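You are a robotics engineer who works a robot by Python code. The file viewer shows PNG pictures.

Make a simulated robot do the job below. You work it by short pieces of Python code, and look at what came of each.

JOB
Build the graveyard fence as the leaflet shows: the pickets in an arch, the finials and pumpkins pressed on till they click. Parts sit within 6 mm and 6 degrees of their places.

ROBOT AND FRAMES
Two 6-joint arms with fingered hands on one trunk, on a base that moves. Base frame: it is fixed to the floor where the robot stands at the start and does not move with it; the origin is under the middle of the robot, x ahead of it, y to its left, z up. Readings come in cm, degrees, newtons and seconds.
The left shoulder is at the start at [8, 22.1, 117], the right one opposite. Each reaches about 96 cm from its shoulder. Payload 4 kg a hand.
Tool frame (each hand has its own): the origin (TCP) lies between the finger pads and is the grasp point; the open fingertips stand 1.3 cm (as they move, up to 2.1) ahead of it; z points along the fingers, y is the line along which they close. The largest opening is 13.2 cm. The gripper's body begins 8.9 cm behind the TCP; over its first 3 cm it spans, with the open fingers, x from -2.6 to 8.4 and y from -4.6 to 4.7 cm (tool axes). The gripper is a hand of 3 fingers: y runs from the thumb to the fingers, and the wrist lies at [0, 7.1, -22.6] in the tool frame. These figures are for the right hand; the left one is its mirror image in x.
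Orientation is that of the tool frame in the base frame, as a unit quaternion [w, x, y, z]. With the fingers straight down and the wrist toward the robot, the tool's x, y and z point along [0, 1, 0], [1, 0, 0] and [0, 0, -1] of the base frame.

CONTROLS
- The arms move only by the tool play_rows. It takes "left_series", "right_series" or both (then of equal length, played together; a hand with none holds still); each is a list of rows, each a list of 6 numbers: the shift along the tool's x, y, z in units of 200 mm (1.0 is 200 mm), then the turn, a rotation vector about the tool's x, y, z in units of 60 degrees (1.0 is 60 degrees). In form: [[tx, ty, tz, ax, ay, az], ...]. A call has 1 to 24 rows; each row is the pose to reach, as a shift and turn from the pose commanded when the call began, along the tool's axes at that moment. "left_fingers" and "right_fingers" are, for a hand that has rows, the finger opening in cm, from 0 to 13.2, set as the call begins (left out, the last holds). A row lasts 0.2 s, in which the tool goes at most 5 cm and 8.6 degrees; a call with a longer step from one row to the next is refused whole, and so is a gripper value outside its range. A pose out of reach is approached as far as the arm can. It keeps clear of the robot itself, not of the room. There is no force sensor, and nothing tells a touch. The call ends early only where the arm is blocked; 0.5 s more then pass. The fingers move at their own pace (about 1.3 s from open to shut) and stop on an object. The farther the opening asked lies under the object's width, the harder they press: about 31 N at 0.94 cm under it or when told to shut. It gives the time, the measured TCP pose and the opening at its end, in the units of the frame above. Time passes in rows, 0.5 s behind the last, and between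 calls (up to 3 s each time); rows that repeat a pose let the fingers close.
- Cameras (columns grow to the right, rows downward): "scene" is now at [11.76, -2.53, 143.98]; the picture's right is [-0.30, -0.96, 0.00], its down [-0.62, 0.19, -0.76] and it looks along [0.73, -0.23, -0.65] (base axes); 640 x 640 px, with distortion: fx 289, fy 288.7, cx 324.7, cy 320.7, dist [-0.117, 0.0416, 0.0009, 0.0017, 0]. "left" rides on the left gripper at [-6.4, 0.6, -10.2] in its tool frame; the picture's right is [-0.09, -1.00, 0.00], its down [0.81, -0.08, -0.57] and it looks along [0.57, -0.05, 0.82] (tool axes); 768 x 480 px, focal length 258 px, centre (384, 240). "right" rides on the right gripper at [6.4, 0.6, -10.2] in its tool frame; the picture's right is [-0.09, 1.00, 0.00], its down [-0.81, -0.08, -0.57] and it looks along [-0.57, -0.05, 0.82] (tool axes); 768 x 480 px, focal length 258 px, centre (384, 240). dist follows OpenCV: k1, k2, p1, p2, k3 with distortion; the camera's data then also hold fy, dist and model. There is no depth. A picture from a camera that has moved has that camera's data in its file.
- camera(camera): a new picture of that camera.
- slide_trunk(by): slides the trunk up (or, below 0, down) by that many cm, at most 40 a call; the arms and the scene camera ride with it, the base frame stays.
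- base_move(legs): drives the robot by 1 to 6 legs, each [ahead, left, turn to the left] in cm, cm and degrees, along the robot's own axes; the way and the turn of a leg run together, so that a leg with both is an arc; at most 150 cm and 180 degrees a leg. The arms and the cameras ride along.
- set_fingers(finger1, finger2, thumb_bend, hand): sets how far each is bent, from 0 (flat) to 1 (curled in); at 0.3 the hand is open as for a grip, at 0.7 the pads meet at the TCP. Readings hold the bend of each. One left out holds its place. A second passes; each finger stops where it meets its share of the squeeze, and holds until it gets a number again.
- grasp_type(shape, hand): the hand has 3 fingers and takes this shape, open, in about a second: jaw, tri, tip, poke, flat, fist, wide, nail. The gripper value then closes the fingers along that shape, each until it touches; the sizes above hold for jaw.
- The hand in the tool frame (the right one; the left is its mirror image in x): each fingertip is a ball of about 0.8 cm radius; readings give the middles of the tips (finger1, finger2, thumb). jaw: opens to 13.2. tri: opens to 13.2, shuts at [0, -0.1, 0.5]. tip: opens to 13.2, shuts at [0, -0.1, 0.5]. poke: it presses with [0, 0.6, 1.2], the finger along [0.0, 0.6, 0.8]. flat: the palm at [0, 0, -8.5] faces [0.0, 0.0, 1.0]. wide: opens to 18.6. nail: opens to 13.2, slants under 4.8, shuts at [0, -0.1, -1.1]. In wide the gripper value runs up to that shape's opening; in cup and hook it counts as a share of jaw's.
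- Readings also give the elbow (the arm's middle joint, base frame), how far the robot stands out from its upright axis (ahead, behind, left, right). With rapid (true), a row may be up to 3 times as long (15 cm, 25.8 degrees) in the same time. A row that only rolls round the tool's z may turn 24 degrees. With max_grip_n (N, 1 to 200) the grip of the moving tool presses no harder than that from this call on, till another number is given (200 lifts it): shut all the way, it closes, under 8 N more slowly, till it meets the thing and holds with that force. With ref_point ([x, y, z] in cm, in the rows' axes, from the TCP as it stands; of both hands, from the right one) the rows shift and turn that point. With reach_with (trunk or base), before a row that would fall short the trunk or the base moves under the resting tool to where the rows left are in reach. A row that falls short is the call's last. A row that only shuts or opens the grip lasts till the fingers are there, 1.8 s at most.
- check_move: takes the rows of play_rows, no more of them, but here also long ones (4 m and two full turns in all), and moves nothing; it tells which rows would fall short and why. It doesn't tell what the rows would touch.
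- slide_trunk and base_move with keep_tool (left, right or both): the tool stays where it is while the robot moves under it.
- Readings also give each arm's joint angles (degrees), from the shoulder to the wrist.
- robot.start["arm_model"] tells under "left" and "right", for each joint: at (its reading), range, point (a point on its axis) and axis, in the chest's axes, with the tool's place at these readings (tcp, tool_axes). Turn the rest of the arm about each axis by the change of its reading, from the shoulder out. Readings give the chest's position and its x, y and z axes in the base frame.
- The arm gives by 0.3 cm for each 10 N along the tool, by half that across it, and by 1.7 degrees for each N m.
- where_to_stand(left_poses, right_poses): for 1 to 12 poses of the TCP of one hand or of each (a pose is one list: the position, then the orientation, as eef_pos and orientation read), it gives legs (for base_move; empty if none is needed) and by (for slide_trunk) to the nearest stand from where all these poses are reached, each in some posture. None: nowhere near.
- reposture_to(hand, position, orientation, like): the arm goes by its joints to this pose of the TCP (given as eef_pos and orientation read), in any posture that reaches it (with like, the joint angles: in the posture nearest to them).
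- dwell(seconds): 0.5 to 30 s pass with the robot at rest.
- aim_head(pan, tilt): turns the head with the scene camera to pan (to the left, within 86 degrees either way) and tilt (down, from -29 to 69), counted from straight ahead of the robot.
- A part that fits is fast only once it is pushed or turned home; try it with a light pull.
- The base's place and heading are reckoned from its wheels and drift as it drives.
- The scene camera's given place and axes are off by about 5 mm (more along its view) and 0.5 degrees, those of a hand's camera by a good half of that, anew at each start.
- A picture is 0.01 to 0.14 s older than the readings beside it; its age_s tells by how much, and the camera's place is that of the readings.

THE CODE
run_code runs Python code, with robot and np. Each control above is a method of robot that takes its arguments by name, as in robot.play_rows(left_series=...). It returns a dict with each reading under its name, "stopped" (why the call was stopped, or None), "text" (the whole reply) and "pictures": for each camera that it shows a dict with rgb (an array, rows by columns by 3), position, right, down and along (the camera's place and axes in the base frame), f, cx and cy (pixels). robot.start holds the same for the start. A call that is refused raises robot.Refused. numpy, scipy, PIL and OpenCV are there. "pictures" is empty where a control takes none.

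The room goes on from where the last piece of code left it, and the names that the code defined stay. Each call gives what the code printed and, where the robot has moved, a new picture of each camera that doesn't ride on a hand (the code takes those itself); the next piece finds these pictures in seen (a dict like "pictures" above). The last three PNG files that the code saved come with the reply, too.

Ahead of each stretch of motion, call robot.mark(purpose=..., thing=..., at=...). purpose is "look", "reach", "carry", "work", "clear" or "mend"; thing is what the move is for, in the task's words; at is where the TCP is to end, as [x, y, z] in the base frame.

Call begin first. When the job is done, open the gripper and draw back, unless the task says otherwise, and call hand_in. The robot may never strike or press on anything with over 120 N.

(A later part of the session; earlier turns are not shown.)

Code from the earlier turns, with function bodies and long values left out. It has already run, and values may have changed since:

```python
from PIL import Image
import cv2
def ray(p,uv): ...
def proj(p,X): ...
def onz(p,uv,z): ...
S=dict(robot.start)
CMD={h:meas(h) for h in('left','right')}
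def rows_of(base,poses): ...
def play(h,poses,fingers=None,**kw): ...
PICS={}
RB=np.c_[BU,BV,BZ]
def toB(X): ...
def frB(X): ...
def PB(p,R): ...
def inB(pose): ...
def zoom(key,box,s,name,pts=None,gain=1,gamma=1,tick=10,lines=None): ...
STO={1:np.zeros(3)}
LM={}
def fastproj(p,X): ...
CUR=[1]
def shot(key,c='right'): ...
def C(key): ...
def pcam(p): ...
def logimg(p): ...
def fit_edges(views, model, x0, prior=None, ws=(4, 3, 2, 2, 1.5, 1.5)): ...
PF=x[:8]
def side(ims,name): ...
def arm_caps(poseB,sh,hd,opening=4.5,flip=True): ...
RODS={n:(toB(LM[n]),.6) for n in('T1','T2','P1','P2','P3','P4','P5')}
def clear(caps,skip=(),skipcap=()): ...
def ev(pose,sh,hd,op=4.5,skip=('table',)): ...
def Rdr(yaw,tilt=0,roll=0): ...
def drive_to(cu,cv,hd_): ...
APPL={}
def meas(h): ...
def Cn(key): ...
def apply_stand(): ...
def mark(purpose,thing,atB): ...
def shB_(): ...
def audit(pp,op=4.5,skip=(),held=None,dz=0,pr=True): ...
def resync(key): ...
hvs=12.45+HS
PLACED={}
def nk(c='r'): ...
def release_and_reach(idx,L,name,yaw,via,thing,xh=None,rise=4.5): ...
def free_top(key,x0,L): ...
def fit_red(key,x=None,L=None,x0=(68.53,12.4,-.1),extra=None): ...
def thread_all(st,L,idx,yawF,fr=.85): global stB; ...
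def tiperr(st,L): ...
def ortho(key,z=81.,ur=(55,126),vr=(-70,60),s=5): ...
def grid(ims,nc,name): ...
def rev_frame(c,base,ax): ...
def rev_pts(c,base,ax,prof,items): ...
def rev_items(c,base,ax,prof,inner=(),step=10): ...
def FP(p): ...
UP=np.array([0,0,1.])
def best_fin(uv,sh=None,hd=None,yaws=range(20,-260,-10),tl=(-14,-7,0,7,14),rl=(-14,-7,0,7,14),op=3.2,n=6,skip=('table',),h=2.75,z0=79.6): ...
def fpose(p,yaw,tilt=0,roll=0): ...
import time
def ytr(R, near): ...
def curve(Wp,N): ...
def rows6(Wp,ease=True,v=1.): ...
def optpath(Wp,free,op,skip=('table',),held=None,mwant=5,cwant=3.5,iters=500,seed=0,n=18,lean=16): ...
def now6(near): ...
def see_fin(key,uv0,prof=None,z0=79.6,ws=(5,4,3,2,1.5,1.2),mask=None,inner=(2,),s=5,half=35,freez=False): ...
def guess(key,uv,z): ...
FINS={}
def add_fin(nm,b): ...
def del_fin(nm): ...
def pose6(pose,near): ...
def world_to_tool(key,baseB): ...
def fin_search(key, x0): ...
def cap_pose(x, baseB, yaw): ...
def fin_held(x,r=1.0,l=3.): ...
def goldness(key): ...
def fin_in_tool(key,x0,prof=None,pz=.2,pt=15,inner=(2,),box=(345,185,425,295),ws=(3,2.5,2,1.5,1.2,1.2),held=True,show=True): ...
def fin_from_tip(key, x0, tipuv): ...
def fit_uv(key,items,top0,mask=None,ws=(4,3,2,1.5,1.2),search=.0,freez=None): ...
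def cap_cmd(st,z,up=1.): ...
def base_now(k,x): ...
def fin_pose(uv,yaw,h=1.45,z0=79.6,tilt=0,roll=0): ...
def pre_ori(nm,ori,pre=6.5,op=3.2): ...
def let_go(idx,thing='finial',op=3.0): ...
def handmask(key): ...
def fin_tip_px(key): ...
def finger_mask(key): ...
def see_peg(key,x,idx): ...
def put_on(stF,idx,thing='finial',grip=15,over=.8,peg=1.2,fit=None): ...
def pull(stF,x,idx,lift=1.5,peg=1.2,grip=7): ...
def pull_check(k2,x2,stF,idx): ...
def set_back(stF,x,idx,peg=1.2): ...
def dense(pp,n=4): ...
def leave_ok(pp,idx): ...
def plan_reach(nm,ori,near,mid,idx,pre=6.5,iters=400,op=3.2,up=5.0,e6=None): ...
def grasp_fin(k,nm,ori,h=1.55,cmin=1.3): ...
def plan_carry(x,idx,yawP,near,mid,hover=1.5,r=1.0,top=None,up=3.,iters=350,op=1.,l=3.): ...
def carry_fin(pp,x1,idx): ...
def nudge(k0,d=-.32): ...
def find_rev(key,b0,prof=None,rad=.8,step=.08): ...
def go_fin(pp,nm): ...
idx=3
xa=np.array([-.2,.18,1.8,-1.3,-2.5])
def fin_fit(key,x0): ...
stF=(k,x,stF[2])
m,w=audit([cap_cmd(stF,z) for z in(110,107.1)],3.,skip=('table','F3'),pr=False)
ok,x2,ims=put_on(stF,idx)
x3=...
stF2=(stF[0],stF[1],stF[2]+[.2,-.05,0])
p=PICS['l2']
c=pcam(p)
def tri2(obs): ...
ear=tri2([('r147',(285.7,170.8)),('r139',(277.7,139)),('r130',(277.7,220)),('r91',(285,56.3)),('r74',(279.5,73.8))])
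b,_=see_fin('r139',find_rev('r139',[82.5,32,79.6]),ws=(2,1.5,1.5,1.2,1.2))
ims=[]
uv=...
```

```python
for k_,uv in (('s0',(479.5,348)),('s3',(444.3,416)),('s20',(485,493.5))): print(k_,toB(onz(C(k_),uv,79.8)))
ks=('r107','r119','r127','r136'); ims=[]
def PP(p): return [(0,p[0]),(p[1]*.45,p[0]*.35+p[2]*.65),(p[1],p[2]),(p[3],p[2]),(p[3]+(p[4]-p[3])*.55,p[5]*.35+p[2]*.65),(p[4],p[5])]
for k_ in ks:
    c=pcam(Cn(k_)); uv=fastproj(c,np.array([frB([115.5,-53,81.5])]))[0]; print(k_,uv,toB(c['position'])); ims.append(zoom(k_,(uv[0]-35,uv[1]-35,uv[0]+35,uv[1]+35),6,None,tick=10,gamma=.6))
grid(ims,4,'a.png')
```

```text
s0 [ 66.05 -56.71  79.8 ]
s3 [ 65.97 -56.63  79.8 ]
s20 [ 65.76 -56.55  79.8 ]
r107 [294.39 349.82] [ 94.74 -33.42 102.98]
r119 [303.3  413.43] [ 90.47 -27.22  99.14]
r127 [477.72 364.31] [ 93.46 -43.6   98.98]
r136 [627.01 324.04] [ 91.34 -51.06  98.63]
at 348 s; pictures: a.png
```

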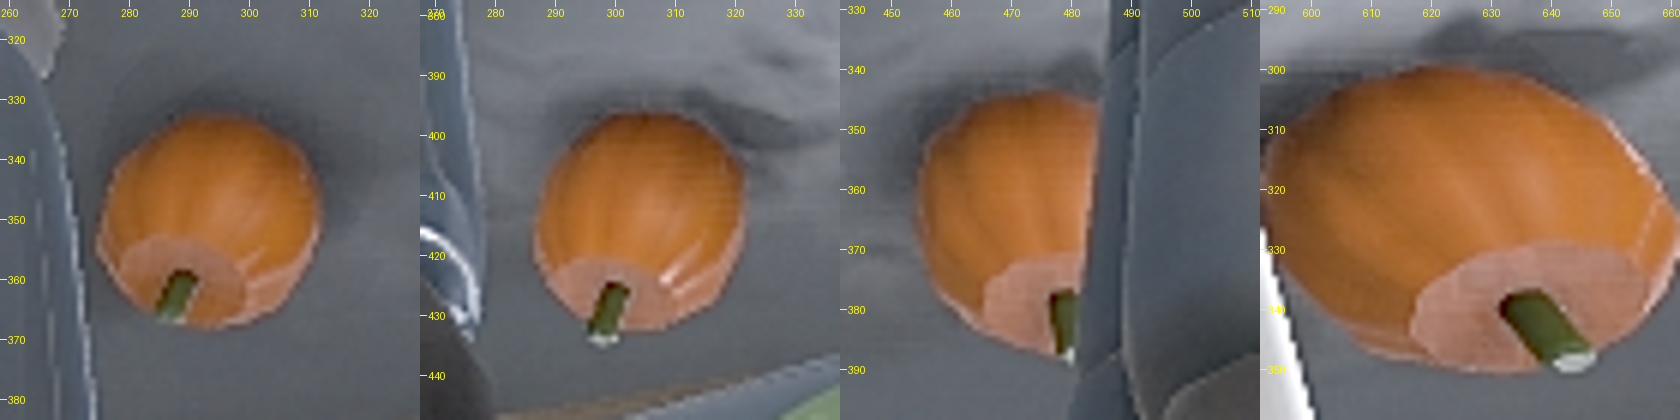

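```python
FINS['B']=np.array([65.9,-56.6,79.6]); add_fin('B',FINS['B'])
def PP(p):
    H,R,r0,r1,s=p[:5]; hc=p[5]; o=[]
    for t in (-1,-.7,-.35,0,.35,.7,1):
        re=r0 if t<0 else r1; o.append((hc+t*(hc if t<0 else H-hc),np.sqrt(R*R-(R*R-re*re)*t*t)))
    return o+[(H+.01,.28),(H+s,.26)]
ks=('r107','r119','r136','r2'); V=[(pcam(C(k)),logimg(PICS[k]),None) for k in ks]; n=len(ks)
xp=np.r_[[115.5,-53.1]*3,65.2,-28,3.9,2.2,1.25,1.25,1.2,1.9]
for i in range(n): xp[2*i:2*i+2]=find_rev(ks[i],[xp[2*i],xp[2*i+1],79.6],PP(xp[2*n:]),rad=1.2,step=.12)[:2]
for ws in ((4,3,3),(2.5,2,1.5),(1.5,1.2)):
    pr=PP(xp[2*n:]); its=[[it for it in rev_items(V[i][0],frB([xp[2*i],xp[2*i+1],79.6]),UP,pr,inner=(6,)) if it[:2]!=('gen',6)]+[('ring',8,t) for t in np.radians([130,155,180,205,230])]+[('ring',7,t) for t in np.radians([-40,0,40])] for i in range(n)]
    mdl=lambda x,i,c:rev_pts(c,frB([x[2*i],x[2*i+1],79.6]),UP,PP(x[2*n:]),its[i])
    xp,sd,e=fit_edges(V,mdl,xp,lambda x:[(x[-1]-x[-6]/2)/.2,(x[-4]-x[-3])/.3],ws); print(xp,sd[2*n:],e)
ims=[]
for i,k_ in enumerate(ks):
    uv=fastproj(V[i][0],mdl(xp,i,V[i][0])[0]); m=uv.mean(0); ims.append(zoom(k_,(m[0]-38,m[1]-35,m[0]+38,m[1]+35),5,None,gamma=.6,pts=uv))
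grid(ims,4,'a.png')
```

```text
[115.91 -53.47 116.2  -53.55 115.12 -53.12  64.61 -28.45   3.61   2.13   1.33   1.3    1.7    1.69] [0.06 0.01 0.08 0.02 0.04 0.1 ] 0.3790024994758309
[116.09 -53.6  116.44 -53.76 115.59 -53.17  64.74 -28.4    3.29   2.15   1.58   1.32   1.81   1.51] [0.06 0.01 0.07 0.02 0.04 0.08] 0.23177508621644888
[116.21 -53.71 116.56 -53.85 115.83 -53.19  64.82 -28.37   3.14   2.16   1.69   1.32   1.9    1.39] [0.05 0.01 0.06 0.01 0.04 0.08] 0.19541840574739466
at 348 s; pictures: a.png
```

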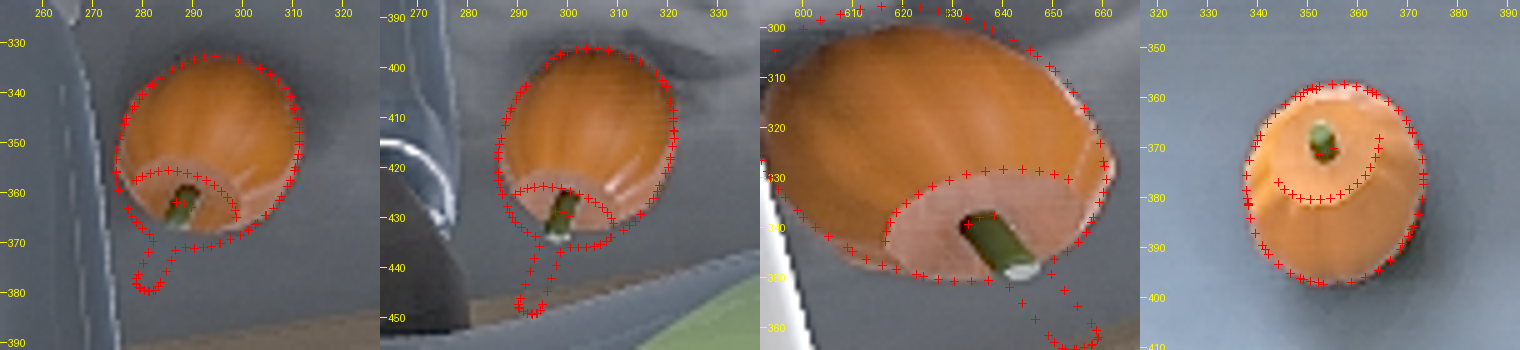

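```python
xp=np.r_[[115.8,-53.3]*3,64.9,-28.3,3.0,2.15,1.4,1.3,1.0,1.5]
for i in range(n): xp[2*i:2*i+2]=find_rev(ks[i],[xp[2*i],xp[2*i+1],79.6],PP(xp[2*n:]),rad=1.2,step=.1)[:2]
for ws in ((3,2.5),(2.5,2,1.5),(1.5,1.2)):
    pr=PP(xp[2*n:]); its=[[it for it in rev_items(V[i][0],frB([xp[2*i],xp[2*i+1],79.6]),UP,pr,inner=(6,)) if it[:2]!=('gen',6)]+[('ring',8,t) for t in np.radians([130,155,180,205,230])]+[('ring',7,t) for t in np.radians([-40,0,40])] for i in range(n)]
    mdl=lambda x,i,c:rev_pts(c,frB([x[2*i],x[2*i+1],79.6]),UP,PP(x[2*n:]),its[i])
    xp,sd,e=fit_edges(V,mdl,xp,lambda x:[(x[-1]-x[-6]/2)/.1,(x[-4]-x[-3])/.1],ws); print(xp,sd[2*n:],e)
ims=[]
for i,k_ in enumerate(ks):
    uv=fastproj(V[i][0],mdl(xp,i,V[i][0])[0]); m=uv.mean(0); ims.append(zoom(k_,(m[0]-38,m[1]-35,m[0]+38,m[1]+35),5,None,gamma=.6,pts=uv))
grid(ims,4,'a.png')
RODS['ear']=(np.array([82.7,27.63,80.6]),1.15); RODS['chim']=(np.array([82.8,19.8,88.]),3.4); RODS['ring']=(np.array([93.6,44,82.]),8.); RODS['dome']=(np.array([74,52.5,89.]),7.)
def stand(cu,cv,h,dz=0): a=np.radians(h); return np.array([cu+8*np.cos(a)+22.1*np.sin(a),cv+8*np.sin(a)-22.1*np.cos(a),158+dz]),h
print(shB_(),stand(39.1,-30.3,60.2))
for cv in (-15,-10,-5,0):
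    for h in (60,45):
        sh,hd=stand(39,cv,h); o=best_fin(FINS['A'][:2],sh,hd,yaws=range(-10,60,10),tl=(-8,0,8),rl=(-6,0,6),h=1.55,skip=('table','fA','tA'))
        print(cv,h,sh,max(o) if o else None,[ev(cap_pose(xa,PLACED[1]+[0,0,1.5],y),sh,hd,3.,('F1',))[0] for y in (0,10,20)])
```

```text
[116.02 -53.54 116.3  -53.57 116.14 -53.25  65.65 -28.17   2.92   2.19   1.42   1.32   0.75   1.42] [0.06 0.01 0.09 0.01 0.02 0.08] 0.2881158739019174
[116.   -53.51 116.27 -53.55 116.1  -53.24  65.62 -28.21   2.95   2.18   1.38   1.32   0.76   1.45] [0.05 0.01 0.08 0.01 0.02 0.07] 0.22596930133494095
[116.01 -53.53 116.28 -53.56 116.09 -53.25  65.61 -28.23   2.95   2.19   1.39   1.32   0.78   1.44] [0.06 0.01 0.09 0.01 0.02 0.08] 0.20044370637644832
(array([ 62.35, -34.78, 157.95]), np.float64(60.16962561444619)) (array([ 62.25, -34.34, 158.  ]), 60.2)
-15 60 [ 62.14 -19.12 158.  ] None [10.5, 15.9, 21.2]
-15 45 [ 60.28 -24.97 158.  ] None [15.3, 20.6, 25.7]
-10 60 [ 62.14 -14.12 158.  ] (np.float64(0.6), 30, -8, 6, 5.1, (0.9, 't5', 'fore1')) [8.4, 13.9, 19.4]
-10 45 [ 60.28 -19.97 158.  ] None [12.2, 17.6, 22.9]
-5 60 [ 62.14  -9.12 158.  ] (np.float64(-0.4), 0, -8, -6, 3.4, (-0.1, 't3', 'fore1')) [7.1, 12.8, 18.4]
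-5 45 [ 60.28 -14.97 158.  ] (np.float64(-0.5), 40, 0, 0, 3.7, (-0.5, 'F4', 'fore1')) [10.1, 15.6, 21.0]
0 60 [ 62.14  -4.12 158.  ] (np.float64(-2.0), -10, -8, -6, 16.1, (-1.7, 't3', 'fore1')) [6.7, 12.5, 18.3]
0 45 [ 60.28  -9.97 158.  ] (np.float64(-0.44), 10, -8, 0, 8.0, (-0.2, 'F4', 'fore1')) [8.9, 14.5, 20.0]
at 348 s; pictures: a.png
```

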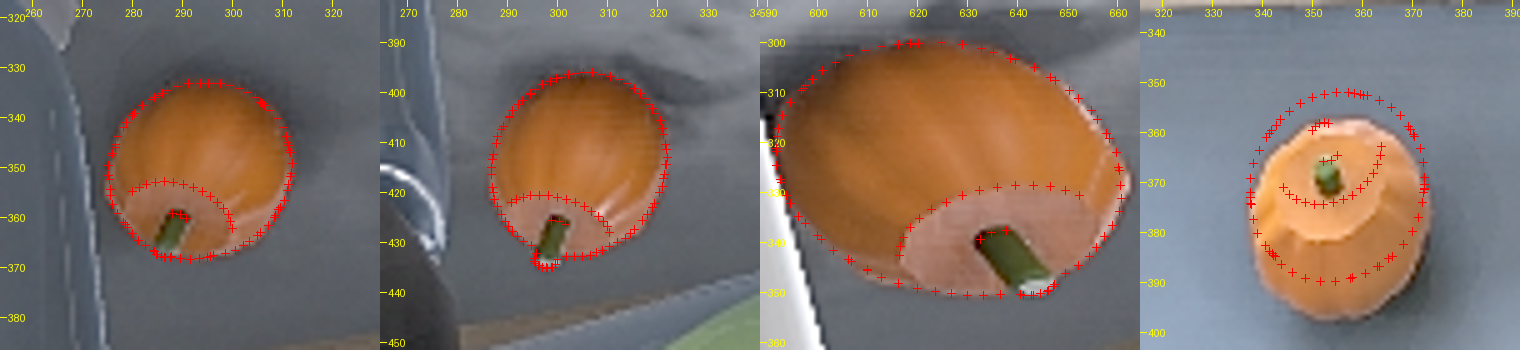

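```python
PUM=PP([2.97,2.19,1.38,1.32,.78,1.47]); PK={'P1':np.array([64.85,-28.35,79.6]),'P2':np.array([116.1,-53.45,79.6])}
for n_,b in PK.items(): RODS[n_]=(b+[0,0,3.2],2.2)
RODS['ear']=(np.array([82.7,27.63,80.25]),1.15)
t0=time.time()
for cv in (-14,-10,-6):
  for dz in (0,-3):
    sh,hd=stand(40,cv,62,dz)
    o=best_fin(FINS['A'][:2],sh,hd,yaws=(10,20,30,40,50),tl=(-10,-5,0),rl=(0,6,10,14),h=1.55,skip=('table','fA','tA','ear'))
    o2=best_fin(FINS['A'][:2],sh,hd,yaws=(-200,-220,-240,-260,-280),tl=(-6,0,6),rl=(-8,0,8),h=1.55,skip=('table','fA','tA','ear'))
    print(cv,dz,sh,sorted(o)[-2:],'|',sorted(o2)[-2:])
```

```text
-14 0 [ 63.27 -17.31 158.  ] [(np.float64(0.55), 30, -5, 14, 3.6, (1.0, 't5', 'fore1')), (np.float64(0.98), 50, 0, 14, 4.5, (1.4, 't5', 'fore1'))] | [(np.float64(0.12), -280, 6, 0, 6.5, (0.3, 't5', 'fore1')), (np.float64(0.36), -260, 0, -8, 4.1, (0.6, 't5', 'fore1'))]
-14 -3 [ 63.27 -17.31 155.  ] [(np.float64(0.48), 40, -10, 10, 7.3, (0.9, 't5', 'fore1')), (np.float64(1.08), 50, -10, 10, 5.6, (1.5, 't5', 'fore1'))] | [(np.float64(2.62), -240, 6, 0, 5.6, (2.8, 'chim', 'f2a')), (np.float64(2.9), -220, 6, -8, 5.4, (3.2, 'chim', 'f2a'))]
-10 0 [ 63.27 -13.31 158.  ] [(np.float64(1.5), 40, -10, 0, 3.6, (1.8, 'F4', 'fore1')), (np.float64(1.5), 50, -10, 0, 4.2, (1.8, 'F4', 'fore1'))] | [(np.float64(2.96), -260, 0, 8, 3.3, (3.2, 'chim', 'f2a')), (np.float64(3.1), -200, -6, -8, 3.2, (3.4, 't5', 'fore1'))]
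-10 -3 [ 63.27 -13.31 155.  ] [(np.float64(-1.22), 40, -10, 10, 19.6, (-0.8, 't5', 'fore1')), (np.float64(-0.82), 50, -10, 10, 8.9, (-0.4, 't5', 'fore1'))] | [(np.float64(3.0), -240, -6, 8, 4.0, (3.3, 't5', 'fore1')), (np.float64(3.0), -200, 6, -8, 6.0, (3.3, 't5', 'fore1'))]
-6 0 [ 63.27  -9.31 158.  ] [(np.float64(-0.4), 20, -10, 0, 13.9, (-0.1, 'F4', 'fore1')), (np.float64(-0.3), 10, -10, 0, 12.7, (0.0, 'F4', 'fore1'))] | [(np.float64(3.26), -240, 0, 8, 6.0, (3.5, 't5', 'fore1')), (np.float64(3.32), -200, -6, 0, 5.1, (3.8, 't5', 'fore1'))]
-6 -3 [ 63.27  -9.31 155.  ] [(np.float64(-2.42), 40, -10, 10, 21.3, (-2.0, 'f5', 'fore1')), (np.float64(-2.12), 50, -10, 10, 5.4, (-1.7, 't5', 'fore1'))] | [(np.float64(3.2), -220, 6, 8, 6.3, (4.0, 't5', 'fore1')), (np.float64(3.32), -200, 6, 0, 7.3, (3.6, 't5', 'fore1'))]
at 348 s; pictures: none, as the robot has not moved
```

```python
def outline(cu,cv,h,z):
    a=np.radians(h); P=[]
    for t in np.radians(np.arange(0,361,10)):
        r=min(24/max(abs(np.cos(t)),abs(np.sin(t))),29); P.append(frB([cu+r*np.cos(t+a),cv+r*np.sin(t+a),z]))
    return np.array(P)
k_=nk(); shot(k_); c=pcam(Cn(k_))
I1=zoom(k_,(0,0,768,480),1.2,None,tick=50,gamma=.7,lines=[fastproj(c,outline(39.3,-6,62,0))])
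c=C('s150'); I2=zoom('s150',(100,330,460,640),2,None,tick=50,gamma=.7,lines=[np.array([proj(c,p) for p in outline(39.3,-6,62,0)]),(np.array([proj(c,p) for p in outline(39.1,-30.3,60.2,25)]),(255,0,0))])
side([I1,I2],'a.png'); side([zoom('s0',(0,200,640,640),1.6,None,tick=50,gamma=.7)],'b.png')
```

```text
at 348 s; pictures: a.png, b.png
```

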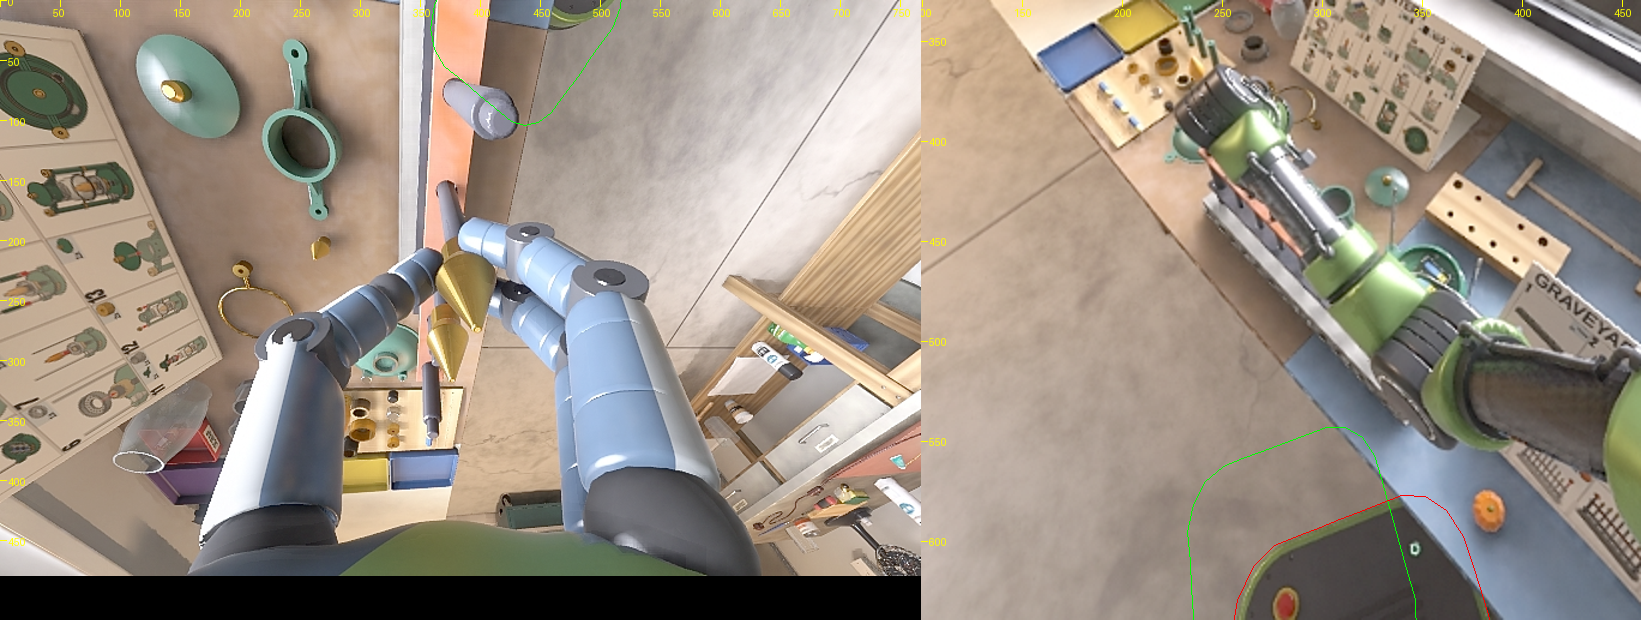

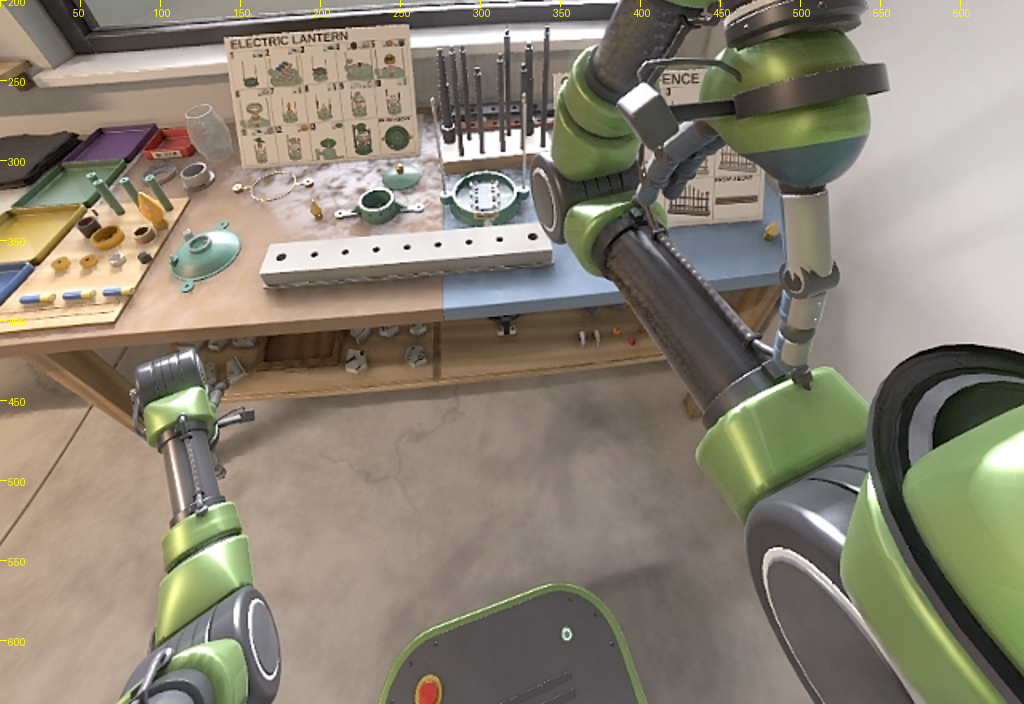

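```python
sh,hd=stand(39.3,-6,60.2)
for y in (-200,-210,-220,-230,-240): print('A',y,[(t,r,ev(fin_pose(FINS['A'][:2],y,tilt=t,roll=r,h=1.55),sh,hd,3.2,('table','fA','tA','ear'))) for t,r in((0,0),(3,0),(6,0),(3,-4))])
print('idx1',[(y,ev(cap_pose(xa,PLACED[1]+[0,0,1.5],y),sh,hd,3.,('F1',))[0],ev(cap_pose(xa,PLACED[1]+[0,0,-1.7],y),sh,hd,3.,('F1',))[1]) for y in (-180,-190,-200,-210)])
def pum_pose(uv,yaw,z0=79.6,h=1.6,tilt=0,roll=0):
    R=Rdr(yaw,tilt,roll); return np.array([uv[0],uv[1],z0+h])-R@np.array([-.1,.07,.55]),R
PL=np.array([68.5,hvs[0],106.3]); PR=np.array([68.5,hvs[8],106.3])
def bestof(f,yaws,sh,hd,op,skip,tl=(0,)):
    o=[]
    for y in yaws:
        for t in tl:
            m,c=ev(f(y,t),sh,hd,op,skip); o.append((round(min(m/2.5,c[0],3.5),1),y,t,m,c[0]))
    return max(o)
for cu,cv,h in ((39.3,-24,45),(39.3,-22,40),(39.3,-20,35),(39.3,-26,45),(39.3,-18,30)):
    print('stand',cu,cv,h,stand(cu,cv,h)[0])
    for dz in (0,-8):
        sh,hd=stand(cu,cv,h,dz)
        print('  dz',dz,'B',bestof(lambda y,t:fin_pose(FINS['B'][:2],y,tilt=t,h=1.55),range(-400,-60,20),sh,hd,3.2,('table','fB','tB','plate'),(0,)),
          'idx4',bestof(lambda y,t:cap_pose(xa,PLACED[4]+[0,0,1.5],y),(-220,-205,-190,0,15,30,45),sh,hd,3,('F4',)),
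          '\n      P1',bestof(lambda y,t:pum_pose(PK['P1'],y,tilt=t),range(-340,40,20),sh,hd,6,('table','P1','plate')),
          'P2',bestof(lambda y,t:pum_pose(PK['P2'],y,tilt=t),range(-380,-20,20),sh,hd,6,('table','P2'),(0,8)),
          '\n      L',bestof(lambda y,t:pum_pose(PL,y,z0=107.8),(-220,-205,-190,0,15,30,45),sh,hd,6,('postL',)),'R',bestof(lambda y,t:pum_pose(PR,y,z0=107.8),(-235,-220,-205,-190,0,15,30,45),sh,hd,6,('postR',)))
```

```text
A -200 [(0, 0, (-2.2, (4.8, 'fbase', 'tha'))), (3, 0, (-4.7, (5.1, 'fbase', 'thb'))), (6, 0, (-7.4, (5.0, 'ring', 'f1b'))), (3, -4, (0.2, (5.0, 'chim', 'f2a')))]
A -210 [(0, 0, (1.6, (4.8, 'chim', 'f2a'))), (3, 0, (-0.2, (4.7, 'chim', 'f2a'))), (6, 0, (-2.2, (4.7, 'chim', 'f2a'))), (3, -4, (4.8, (3.4, 't5', 'fore1')))]
A -220 [(0, 0, (5.4, (3.1, 't5', 'fore1'))), (3, 0, (4.3, (3.6, 't5', 'fore1'))), (6, 0, (2.9, (3.9, 'chim', 'f2a'))), (3, -4, (9.2, (1.9, 't5', 'fore1')))]
A -230 [(0, 0, (9.1, (1.8, 't5', 'fore1'))), (3, 0, (8.7, (2.0, 't5', 'fore1'))), (6, 0, (7.9, (2.3, 't5', 'fore1'))), (3, -4, (13.3, (0.8, 't5', 'fore1')))]
A -240 [(0, 0, (12.6, (0.8, 't5', 'fore1'))), (3, 0, (12.7, (0.9, 't5', 'fore1'))), (6, 0, (12.5, (1.1, 't5', 'fore1'))), (3, -4, (16.9, (-0.1, 't5', 'fore1')))]
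idx1 [(-180, -1.4, (2.5, 't5', 'fore1')), (-190, 4.3, (2.5, 'f2', 'f2c')), (-200, 10.1, (2.2, 'f2', 'f2c')), (-210, 15.8, (1.5, 'f2', 'f2b'))]
stand 39.3 -24 45 [ 60.58 -33.97 158.  ]
  dz 0 B (0.8, -140, 0, 1.9, 1.7) idx4 (3.0, 15, 0, 9.6, 3.0) 
      P1 (3.5, -60, 0, 19.2, 3.7) P2 (-3.8, -380, 8, -9.4, 3.5) 
      L (3.5, 45, 0, 13.2, 5.1) R (3.5, 15, 0, 10.4, 5.2)
  dz -8 B (0.8, -140, 0, 1.9, 1.7) idx4 (2.4, 30, 0, 6.0, 2.6) 
      P1 (3.5, -260, 0, 20.0, 3.6) P2 (1.9, -60, 0, 5.2, 1.9) 
      L (3.5, 45, 0, 25.9, 5.1) R (0.2, 15, 0, 0.6, 5.2)
stand 39.3 -22 40 [ 59.63 -33.79 158.  ]
  dz 0 B (2.0, -120, 0, 6.6, 2.0) idx4 (3.0, 15, 0, 10.1, 3.0) 
      P1 (3.5, -60, 0, 20.8, 3.7) P2 (-5.0, -380, 8, -12.5, 3.5) 
      L (3.5, 45, 0, 13.8, 5.1) R (3.5, 15, 0, 10.3, 5.2)
  dz -8 B (2.0, -120, 0, 6.6, 2.0) idx4 (2.6, 30, 0, 6.4, 2.6) 
      P1 (3.5, -60, 0, 10.2, 3.7) P2 (2.0, -60, 8, 5.7, 2.0) 
      L (3.5, 45, 0, 26.5, 5.1) R (0.3, -235, 0, 0.8, 2.6)
stand 39.3 -20 35 [ 58.53 -33.51 158.  ]
  dz 0 B (2.5, -100, 0, 9.4, 2.5) idx4 (3.0, 15, 0, 10.8, 3.0) 
      P1 (3.5, -60, 0, 23.0, 3.7) P2 (-6.6, -380, 8, -16.4, 3.5) 
      L (3.5, 45, 0, 14.7, 5.1) R (3.5, 15, 0, 10.1, 5.2)
  dz -8 B (2.5, -100, 0, 9.4, 2.5) idx4 (2.6, 30, 0, 6.9, 2.6) 
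      P1 (3.5, -60, 0, 12.6, 3.7) P2 (0.9, -40, 0, 2.3, 1.9) 
      L (3.5, 45, 0, 27.4, 5.1) R (0.6, -235, 0, 1.4, 2.6)
stand 39.3 -26 45 [ 60.58 -35.97 158.  ]
  dz 0 B (1.7, -140, 0, 4.8, 1.7) idx4 (3.0, 15, 0, 10.5, 3.0) 
      P1 (3.5, -60, 0, 17.7, 3.7) P2 (-2.9, -380, 8, -7.3, 3.5) 
      L (1.6, 45, 0, 3.9, 5.1) R (3.5, 30, 0, 10.9, 4.3)
  dz -8 B (1.7, -140, 0, 4.8, 1.7) idx4 (2.6, 30, 0, 7.3, 2.6) 
      P1 (3.5, -260, 0, 19.8, 3.6) P2 (1.9, -60, 0, 6.9, 1.9) 
      L (3.5, 45, 0, 16.2, 5.1) R (1.3, 15, 0, 3.3, 5.2)
stand 39.3 -18 30 [ 57.28 -33.14 158.  ]
  dz 0 B (3.2, -80, 0, 10.8, 3.2) idx4 (3.0, 15, 0, 11.5, 3.0) 
      P1 (3.5, -60, 0, 25.7, 3.7) P2 (-8.3, -380, 8, -20.8, 3.5) 
      L (3.5, 45, 0, 15.9, 5.1) R (3.5, 15, 0, 10.0, 5.2)
  dz -8 B (3.2, -80, 0, 10.8, 3.2) idx4 (2.6, 30, 0, 7.4, 2.6) 
      P1 (3.5, -60, 0, 15.5, 3.7) P2 (1.4, -40, 8, 4.3, 1.4) 
      L (3.5, 45, 0, 28.7, 5.1) R (0.8, -235, 0, 1.9, 2.6)
at 348 s; pictures: none, as the robot has not moved
```

```python
g0,R0=inB(CMD['right']); sh,hd=shB_()
for dv in range(0,26,4):
    d=np.array([0,dv,0]); caps,q,D=arm_caps((g0+[0,0,5.6]+d,R0),sh+d,hd,3.); print(dv,clear(caps,('table',))[:2],caps['elbow'][0].round(0))
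print(S['right_elbow'] if 'right_elbow' in S else list(S))
print(APPL,STO)
```

```text
0 [(1.5, 't3', 'thc'), (2.8, 'f3', 'thc')] [ 65. -15. 126.]
4 [(2.2, 't3', 'f1c'), (3.4, 'f3', 'f1c')] [ 65. -11. 126.]
8 [(3.7, 't2', 'f1c'), (5.5, 't3', 'f1c')] [ 65.  -7. 126.]
12 [(5.5, 't2', 'f1c'), (6.7, 'f2', 'f1c')] [ 65.  -3. 126.]
16 [(7.3, 'postL', 'thc'), (8.6, 't5', 'fore1')] [ 65.   1. 126.]
20 [(7.7, 'postL', 'f1c'), (7.9, 't5', 'elbow')] [ 65.   5. 126.]
24 [(7.8, 't5', 'elbow'), (8.7, 't3', 'fore1')] [ 65.   9. 126.]
[59.04, -26.8, 124.73]
{2: array([ 0.67, -0.62, -1.17])} {0: array([-0.67, -0.11, -0.  ]), 2: array([ 0.67, -0.62, -1.17])}
at 348 s; pictures: none, as the robot has not moved
```

```python
I=let_go(idx); side([I],'a.png')
c6=now6(12); pp=[PB(c6[:3]+d,Rdr(*c6[3:])) for d in([0,0,1.7],[0,0,5.],[1.5,0,6.2])]; assert leave_ok(pp,idx)
play('right',pp); shot('s151','scene')
mark('reach','finial',FINS['A']+[0,0,2])
def drive(cu,cv,h):
    k0=CUR[0]; drive_to(cu,cv,h); APPL[CUR[0]]=APPL[k0].copy(); STO[CUR[0]]=APPL[k0].copy(); print(shB_(),inB(meas('right'))[0],inB(CMD['right'])[0])
drive(39.2,-6,60.2)
shot('s152','scene'); k=nk(); shot(k); print(k); zoom(k,(0,0,768,480),1.2,'b.png',tick=50)
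```

```text
right t 349.7 at [ 70.84   5.43 109.4 ] dev [0.01 0.08 0.06] rot dev [-0.16 -0.01 -0.03] open 3.05 chest z 157.84
r152 at [ 68.54  18.01 108.02] sd [0.01 0.02 0.03] med 0.18
leaving [0.5, 0.9, 1.1, 1.3, 1.3, 1.3, 1.4, 1.6]
right t 351.1 at [ 72.3    5.16 115.63] dev [-0.01  0.08  0.09] rot dev [-0.08  0.07 -0.03] open 3.05 chest z 157.84
leg [21.15479436371637, 12.28502176905964, 0.030390154286962453]
base_move stopped None t 353.5 base [36.76, -13.03, 50.9] chest [36.74, -12.22, 157.8] [[0.6323, 0.7747, -0.0036], [-0.7747, 0.6323, -0.0026], [0.0003, 0.0044, 1.0]] right [ 76.71  29.04 115.57] dev [0.21 0.08 0.15] [ 0.09  0.15 -0.01]
centre [ 38.33  -5.45 157.8 ] shoulder [ 61.42  -9.43 157.83] heading 61.07885876630661
(array([ 61.96, -10.45, 157.83]), np.float64(59.90455426460298)) [ 70.28  42.29 115.57] [ 70.09  42.17 115.42]
r153
at 353 s; pictures: scene, a.png, b.png
```

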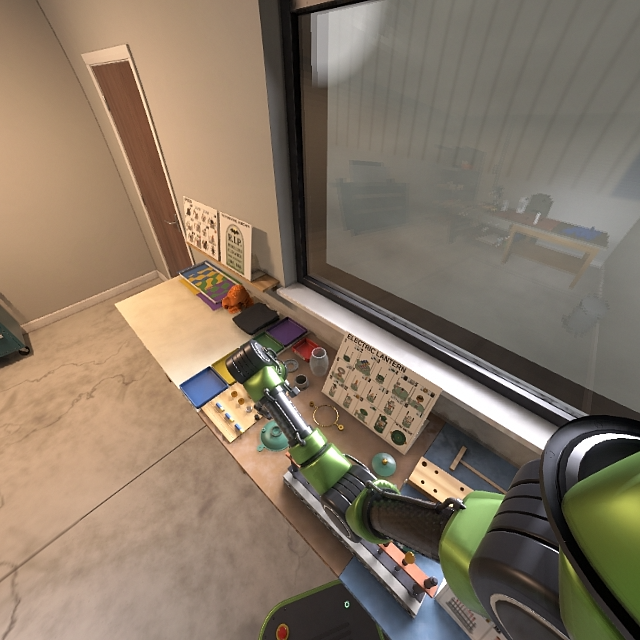

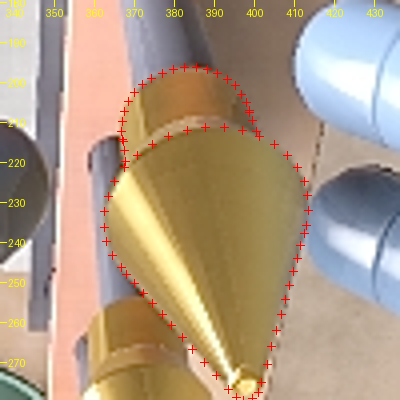

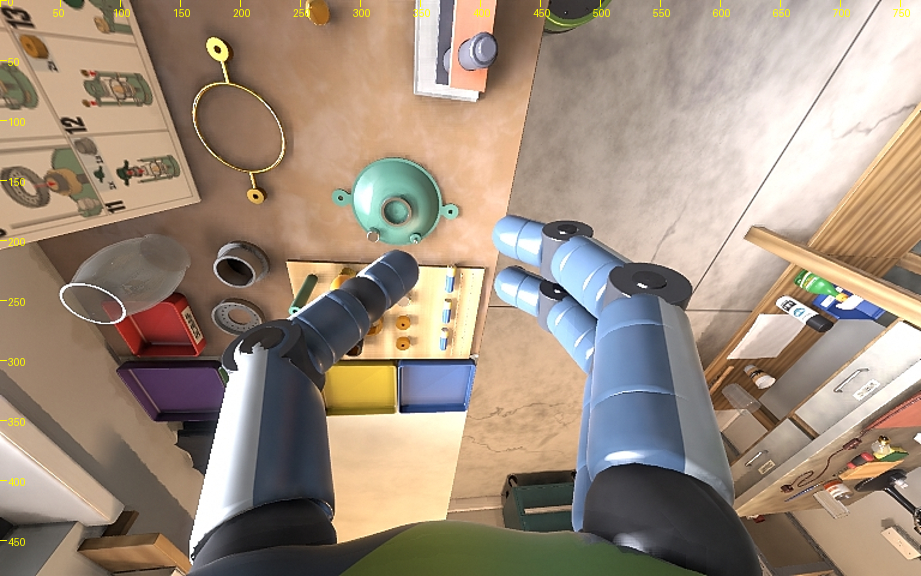

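```python
def patch(key,b,half=4,s=8):
    c=Cn(key); g=np.arange(-half*s,half*s+1)/s; U,V_=np.meshgrid(g,g,indexing='ij'); P=np.stack([b[0]+U,b[1]+V_,np.full_like(U,b[2])],-1).reshape(-1,3); Pw=np.array(frB(np.zeros(3)))+P@RB.T
    uv=fastproj(c,Pw).astype(np.float32); return cv2.remap(PICS[key]['rgb'],uv[:,0].reshape(U.shape),uv[:,1].reshape(U.shape),cv2.INTER_CUBIC)
def reg_auto(pairs,half=3,srch=2.5,s=8):
    obs=[]; ims=[]
    for j,(kn,ko,b) in enumerate(pairs):
        b=np.array(b,float); A=patch(ko,b,half,s); B_=patch(kn,b,half+srch,s); r=cv2.matchTemplate(B_,A,cv2.TM_CCOEFF_NORMED); _,mx,_,loc=cv2.minMaxLoc(r)
        d=np.array([loc[1],loc[0]])/s-srch; print(kn,b,'shift',d,'ncc %.2f'%mx); ims+= [Image.fromarray(A).resize((147,147)),Image.fromarray(patch(kn,b+[d[0],d[1],0],half,s)).resize((147,147))]
        if mx>.7 and np.abs(d).max()<srch-.1: LM['tmp%d'%j]=frB(b); obs.append((kn,'tmp%d'%j,fastproj(Cn(kn),np.array([frB(b+[d[0],d[1],0])]))[0]))
    grid(ims,10,'a.png'); return obs
ring1=tri2([('r151',(201,225)),('r139',(216,176))]) if False else guess('r151',(201,225),81.8); print(ring1)
obs=reg_auto([('s152','s151',(101.5,3,83.6)),('s152','s151',(95,-2,83.6)),('s152','s151',(108,-4.5,81.)),('s152','s151',(58.5,6.7,79.6)),('s152','s151',(65.5,-12,83.)),('s152','s151',(93,15.5,81.5)),('s152','s151',ring1),('s152','s151',(103,13,80.5)),
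 ('r153','r151',ring1),('r153','r139',(71.5,37.5,83.7)),('r153','r151',(101.5,52,80))])
```

```text
[92.97 35.82 81.8 ]
s152 [101.5   3.   83.6] shift [-0.12 -0.5 ] ncc 0.99
s152 [95.  -2.  83.6] shift [-0.12 -0.5 ] ncc 0.99
s152 [108.   -4.5  81. ] shift [-0.25 -0.5 ] ncc 0.96
s152 [58.5  6.7 79.6] shift [ 2.5 -0.5] ncc 0.79
s152 [ 65.5 -12.   83. ] shift [ 0.   -0.62] ncc 0.45
s152 [93.  15.5 81.5] shift [-0.12 -0.12] ncc 0.89
s152 [92.97 35.82 81.8 ] shift [ 0.12 -0.5 ] ncc 0.30
s152 [103.   13.   80.5] shift [-0.12 -0.62] ncc 0.77
r153 [92.97 35.82 81.8 ] shift [0.   0.12] ncc 0.54
r153 [71.5 37.5 83.7] shift [0.   2.12] ncc 0.24
r153 [101.5  52.   80. ] shift [-0.12 -1.62] ncc 0.88
at 353 s; pictures: a.png
```

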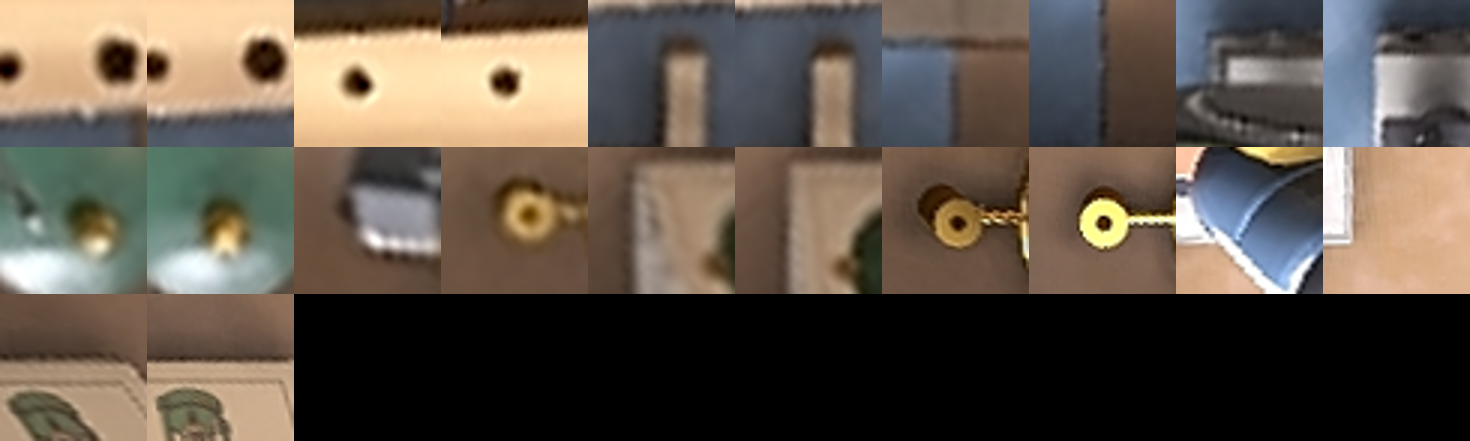

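```python
def nudge_stand(dB,dth=0.):
    STO[CUR[0]]=APPL[CUR[0]]+np.r_[(RB@[dB[0],dB[1],0])[:2],dth]; apply_stand()
nudge_stand((.13,.5))
POST=[('arc',.08,.49,95,265,13),('arc',1.32,.8,-85,85,13),('sil',1.6,4.,.8,1,5),('sil',1.6,4.,.8,-1,5)]
t_,uv=fit_uv('r153',POST,PL,search=1.); print(RODS['postL'],PF)
resync('r153')
sh,hd=shB_()
for y in (-205,-210,-215,-220,-225): print('A',y,[(t,r,ev(fin_pose(FINS['A'][:2],y,tilt=t,roll=r,h=1.55),sh,hd,3.2,('table','fA','tA','ear'))) for t,r in((0,0),(3,0),(0,-4),(3,-4))])
zoom('r153',(370,10,430,70),8,'a.png',pts=uv)
```

```text
stand 3 [ 0.88 -0.15 -1.17] centre [ 39.09  -5.5  157.8 ] shoulder [ 62.09  -9.95 157.83] heading 59.9
r153 [68.57 34.98] sd [0.01 0.01] med 0.18
(array([ 68.55,  34.95, 106.3 ]), 0.8) [ 0.48  1.47  0.8   8.45  1.1  18.88  1.49 22.51]
A -205 [(0, 0, (-0.1, (5.0, 'fbase', 'tha'))), (3, 0, (-2.2, (5.1, 'chim', 'f2a'))), (0, -4, (4.9, (3.2, 't5', 'fore1'))), (3, -4, (2.7, (4.1, 't5', 'fore1')))]
A -210 [(0, 0, (1.8, (4.6, 't5', 'fore1'))), (3, 0, (0.0, (4.7, 'chim', 'f2a'))), (0, -4, (6.8, (2.4, 't5', 'fore1'))), (3, -4, (5.0, (3.1, 't5', 'fore1')))]
A -215 [(0, 0, (3.7, (3.7, 't5', 'fore1'))), (3, 0, (2.3, (4.4, 'chim', 'f2a'))), (0, -4, (8.7, (1.8, 't5', 'fore1'))), (3, -4, (7.3, (2.3, 't5', 'fore1')))]
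A -220 [(0, 0, (5.7, (2.9, 't5', 'fore1'))), (3, 0, (4.5, (3.3, 't5', 'fore1'))), (0, -4, (10.6, (1.2, 't5', 'fore1'))), (3, -4, (9.4, (1.6, 't5', 'fore1')))]
A -225 [(0, 0, (7.5, (2.2, 't5', 'fore1'))), (3, 0, (6.7, (2.5, 't5', 'fore1'))), (0, -4, (12.4, (0.7, 't5', 'fore1'))), (3, -4, (11.5, (1.0, 't5', 'fore1')))]
at 353 s; pictures: a.png
```

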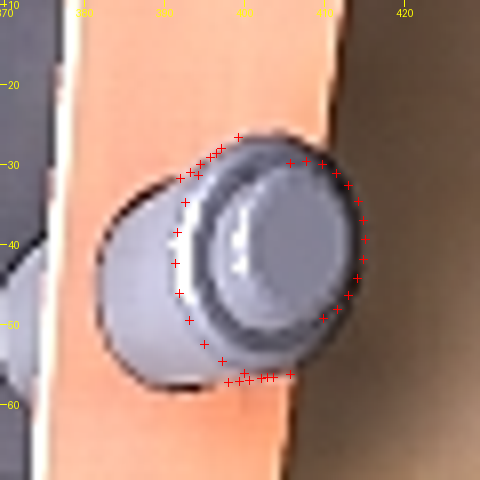

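```python
nm='A'; ori=(-217,1.5,0); c6=now6(12); gA=fin_pose(FINS[nm][:2],ori[0],tilt=ori[1],roll=ori[2])[0]
for z in (2,4,6.5):
    print(z,[(dy,ev((gA+[0,0,z],Rdr(ori[0]+dy,ori[1],0)),*shB_(),3.2,('table','fA','tA','ear'))) for dy in (0,15,30,45)])
po=pre_ori(nm,ori,6.)
Wp=[c6,[77,40,108,-25,-2,0],[82,37,98,-70,4,-4],[83,34,93,-115,8,0],[83,33,90,-160,6,3],np.r_[gA+[0,0,6.],po]]
Wp=optpath(Wp,[1,2,3,4],3.2,skip=('table',),iters=700,n=26,mwant=4)
pp=rows6(Wp); audit(pp,3.2)
```

```text
2 [(0, (11.1, (2.5, 't5', 'fore1'))), (15, (4.4, (4.8, 't5', 'fore1'))), (30, (-2.0, (5.1, 'ring', 'f1b'))), (45, (-7.8, (4.5, 'ring', 'f1b')))]
4 [(0, (18.5, (1.9, 't5', 'fore1'))), (15, (11.7, (3.6, 't5', 'fore1'))), (30, (5.1, (5.8, 'ring', 'f1c'))), (45, (-0.8, (5.6, 'ring', 'f1c')))]
6.5 [(0, (27.6, (1.6, 't5', 'fore1'))), (15, (20.6, (2.9, 't5', 'fore1'))), (30, (13.8, (4.7, 't5', 'fore1'))), (45, (7.8, (6.7, 't5', 'fore1')))]
pre (np.float64(0.12599999999999995), array([-217. ,    1.5,    4. ]))
cost 11.88 iters 699
[[  70.4   42.7  115.5   11.8   -6.5    0.3]
 [  74.5   39.5  108.3  -12.6   -5.2   -2.1]
 [  81.6   33.9   95.5  -46.7   -2.9   -5.8]
 [  83.5   31.4   89.9 -136.1    1.    -4. ]
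 [  83.5   31.7   91.3 -156.     5.1   -2.9]
 [  82.2   32.3   87.6 -217.     1.5    4. ]]
0 [ 70.96  42.26 114.45] m 10 D 55.6 [ -25.   91.  -34. -105. -115.] [(7.7, 't5', 'elbow'), (8.2, 't3', 'fore1')]
1 [ 72.19  41.28 112.3 ] m 9 D 56.4 [ -24.   89.  -36. -106. -109.] [(6.5, 'postL', 'f1c'), (7.2, 't5', 'elbow')]
2 [ 73.5   40.23 109.99] m 8 D 57.5 [ -23.   87.  -37. -107. -103.] [(4.6, 'postL', 'f1c'), (6.6, 't3', 'fore1')]
3 [ 74.92  39.12 107.48] m 7 D 58.7 [ -21.   83.  -37. -108.  -96.] [(3.6, 'postL', 'f1c'), (6.0, 't3', 'fore1')]
4 [ 76.77  37.72 104.28] m 7 D 60.3 [ -19.   79.  -36. -108.  -90.] [(3.5, 'postL', 'f1b'), (5.1, 't3', 'fore1')]
5 [ 78.79  36.22 100.8 ] m 8 D 62.2 [ -16.   73.  -35. -107.  -83.] [(4.2, 't3', 'fore1'), (4.5, 'postL', 'f1a')]
6 [80.53 34.89 97.71] m 10 D 64.2 [ -13.   66.  -34. -105.  -76.] [(3.5, 't3', 'fore1'), (4.8, 'F4', 'fore1')]
7 [81.57 34.02 95.71] m 9 D 65.7 [ -11.   61.  -32. -106.  -69.] [(3.4, 't3', 'fore1'), (4.8, 'F4', 'fore1')]
8 [81.9  33.6  94.78] m 8 D 66.5 [ -10.   58.  -29. -107.  -62.] [(3.6, 't3', 'fore1'), (5.1, 'F4', 'fore1')]
9 [82.19 33.23 93.95] m 7 D 67.3 [  -9.   54.  -27. -108.  -55.] [(3.9, 't3', 'fore1'), (5.4, 'F4', 'fore1')]
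10 [82.45 32.88 93.19] m 6 D 67.9 [  -8.   51.  -23. -109.  -48.] [(4.3, 't3', 'fore1'), (5.7, 'F4', 'fore1')]
11 [82.67 32.57 92.51] m 5 D 68.5 [  -7.   48.  -20. -110.  -41.] [(4.7, 't3', 'fore1'), (6.1, 'F4', 'fore1')]
12 [82.87 32.3  91.9 ] m 4 D 69.0 [  -6.   46.  -16. -111.  -34.] [(5.1, 't3', 'fore1'), (6.2, 'tA', 'thc')]
13 [83.04 32.05 91.36] m 4 D 69.4 [  -5.   44.  -12. -111.  -27.] [(5.5, 't3', 'fore1'), (5.7, 'tA', 'thc')]
14 [83.18 31.85 90.91] m 4 D 69.7 [  -3.   42.   -8. -111.  -20.] [(5.4, 'tA', 'thc'), (5.6, 'chim', 'thb')]
15 [83.29 31.68 90.54] m 4 D 69.9 [  -2.   40.   -3. -111.  -13.] [(5.1, 'tA', 'f1c'), (5.3, 'chim', 'thb')]
16 [83.38 31.54 90.25] m 5 D 70.0 [  -1.   40.    1. -110.   -6.] [(4.8, 'tA', 'f1c'), (5.2, 'chim', 'thb')]
17 [83.44 31.45 90.05] m 5 D 70.1 [  -0.   39.    5. -110.    1.] [(4.6, 'tA', 'f1c'), (5.2, 'chim', 'thb')]
18 [83.47 31.39 89.93] m 5 D 70.1 [   1.   39.   10. -110.    7.] [(4.5, 'tA', 'thc'), (5.4, 'chim', 'thb')]
19 [83.48 31.38 89.91] m 6 D 70.0 [   2.   40.   14. -109.   14.] [(4.5, 'tA', 'thc'), (5.8, 'chim', 'thb')]
20 [83.47 31.47 90.48] m 5 D 70.0 [   3.   40.   19. -110.   21.] [(5.0, 'tA', 'thc'), (6.5, 'chim', 'thc')]
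21 [83.46 31.61 91.19] m 5 D 69.9 [   4.   40.   23. -110.   28.] [(5.7, 'tA', 'thc'), (7.1, 'chim', 'thc')]
22 [83.44 31.72 91.31] m 6 D 69.5 [   4.   43.   28. -109.   35.] [(5.8, 'tA', 'thc'), (7.6, 'chim', 'thc')]
23 [83.38 31.81 91.25] m 8 D 69.0 [   5.   46.   31. -107.   42.] [(5.7, 'tA', 'thc'), (7.5, 't5', 'fore1')]
24 [83.28 31.9  91.1 ] m 11 D 68.6 [   6.   48.   34. -104.   48.] [(5.5, 'tA', 'thc'), (6.7, 't5', 'fore1')]
25 [83.15 31.99 90.84] m 14 D 68.1 [   6.   50.   37. -101.   55.] [(5.3, 'tA', 'thc'), (5.9, 't5', 'fore1')]
26 [82.99 32.07 90.44] m 18 D 67.7 [  6.  52.  39. -97.  61.] [(4.9, 'tA', 'thc'), (5.1, 't5', 'fore1')]
27 [82.8  32.15 89.88] m 20 D 67.5 [  6.  53.  41. -92.  67.] [(4.3, 't5', 'fore1'), (4.4, 'tA', 'thc')]
28 [82.58 32.22 89.12] m 21 D 67.3 [  6.  54.  42. -87.  73.] [(3.6, 't5', 'fore1'), (3.7, 'tA', 'f1c')]
29 [82.34 32.29 88.14] m 21 D 67.4 [  5.  54.  43. -82.  79.] [(2.8, 'tA', 'f1c'), (3.0, 't5', 'fore1')]
30 [82.21 32.32 87.56] m 20 D 67.5 [  5.  53.  43. -79.  82.] [(2.2, 'tA', 'f1c'), (2.7, 't5', 'fore1')]
rows 31 min margin 4.1 worst (2.2, 'tA', 'f1c')
at 353 s; pictures: none, as the robot has not moved
```

```python
Wp[-1]=np.r_[gA+[0,0,6.],-198,1.5,0]; Wp[4]=[83.3,31.7,90.3,-160,3.5,-2]
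Wp=optpath(Wp,[3,4],3.2,skip=('table',),iters=150,n=26,mwant=4); pp=rows6(Wp); m,w=audit(pp,3.2,skip=('table','tA','fA'),pr=False)
print(robot.check_move(right_series=rows_of(CMD['right'],pp[:24]))['text'][:200])
assert m>3.2 and w[0]>3
k,I=go_fin(pp,nm); side([I,zoom(k,(150,0,650,330),1.6,None,tick=50)],'a.png')
```

```text
cost 10.98 iters 149
[[  70.4   42.7  115.5   11.8   -6.5    0.3]
 [  74.5   39.5  108.3  -12.6   -5.2   -2.1]
 [  81.6   33.9   95.5  -46.7   -2.9   -5.8]
 [  83.5   31.4   89.9 -136.1    1.    -4. ]
 [  83.3   31.7   90.3 -160.     3.5   -2. ]
 [  82.2   32.3   87.6 -198.     1.5    0. ]]
rows 29 min margin 4.1 worst (3.4, 'postL', 'f1b')
every row is in reach
right fingertips at the last pose, as now bent (base frame): [[88.2, 18.8, 89.8], [88.6, 16.4, 89.7], [83.7, 17.1, 90.1]]
right t 360.3 at [86.6  16.81 87.77] dev [-0.07 -0.29  0.21] rot dev [0.17 0.12 0.05] open 3.24 chest z 157.86
r154 at [82.36 31.8  79.6 ] sd [0.01 0.01] med 0.21
at 360 s; pictures: scene, a.png
```

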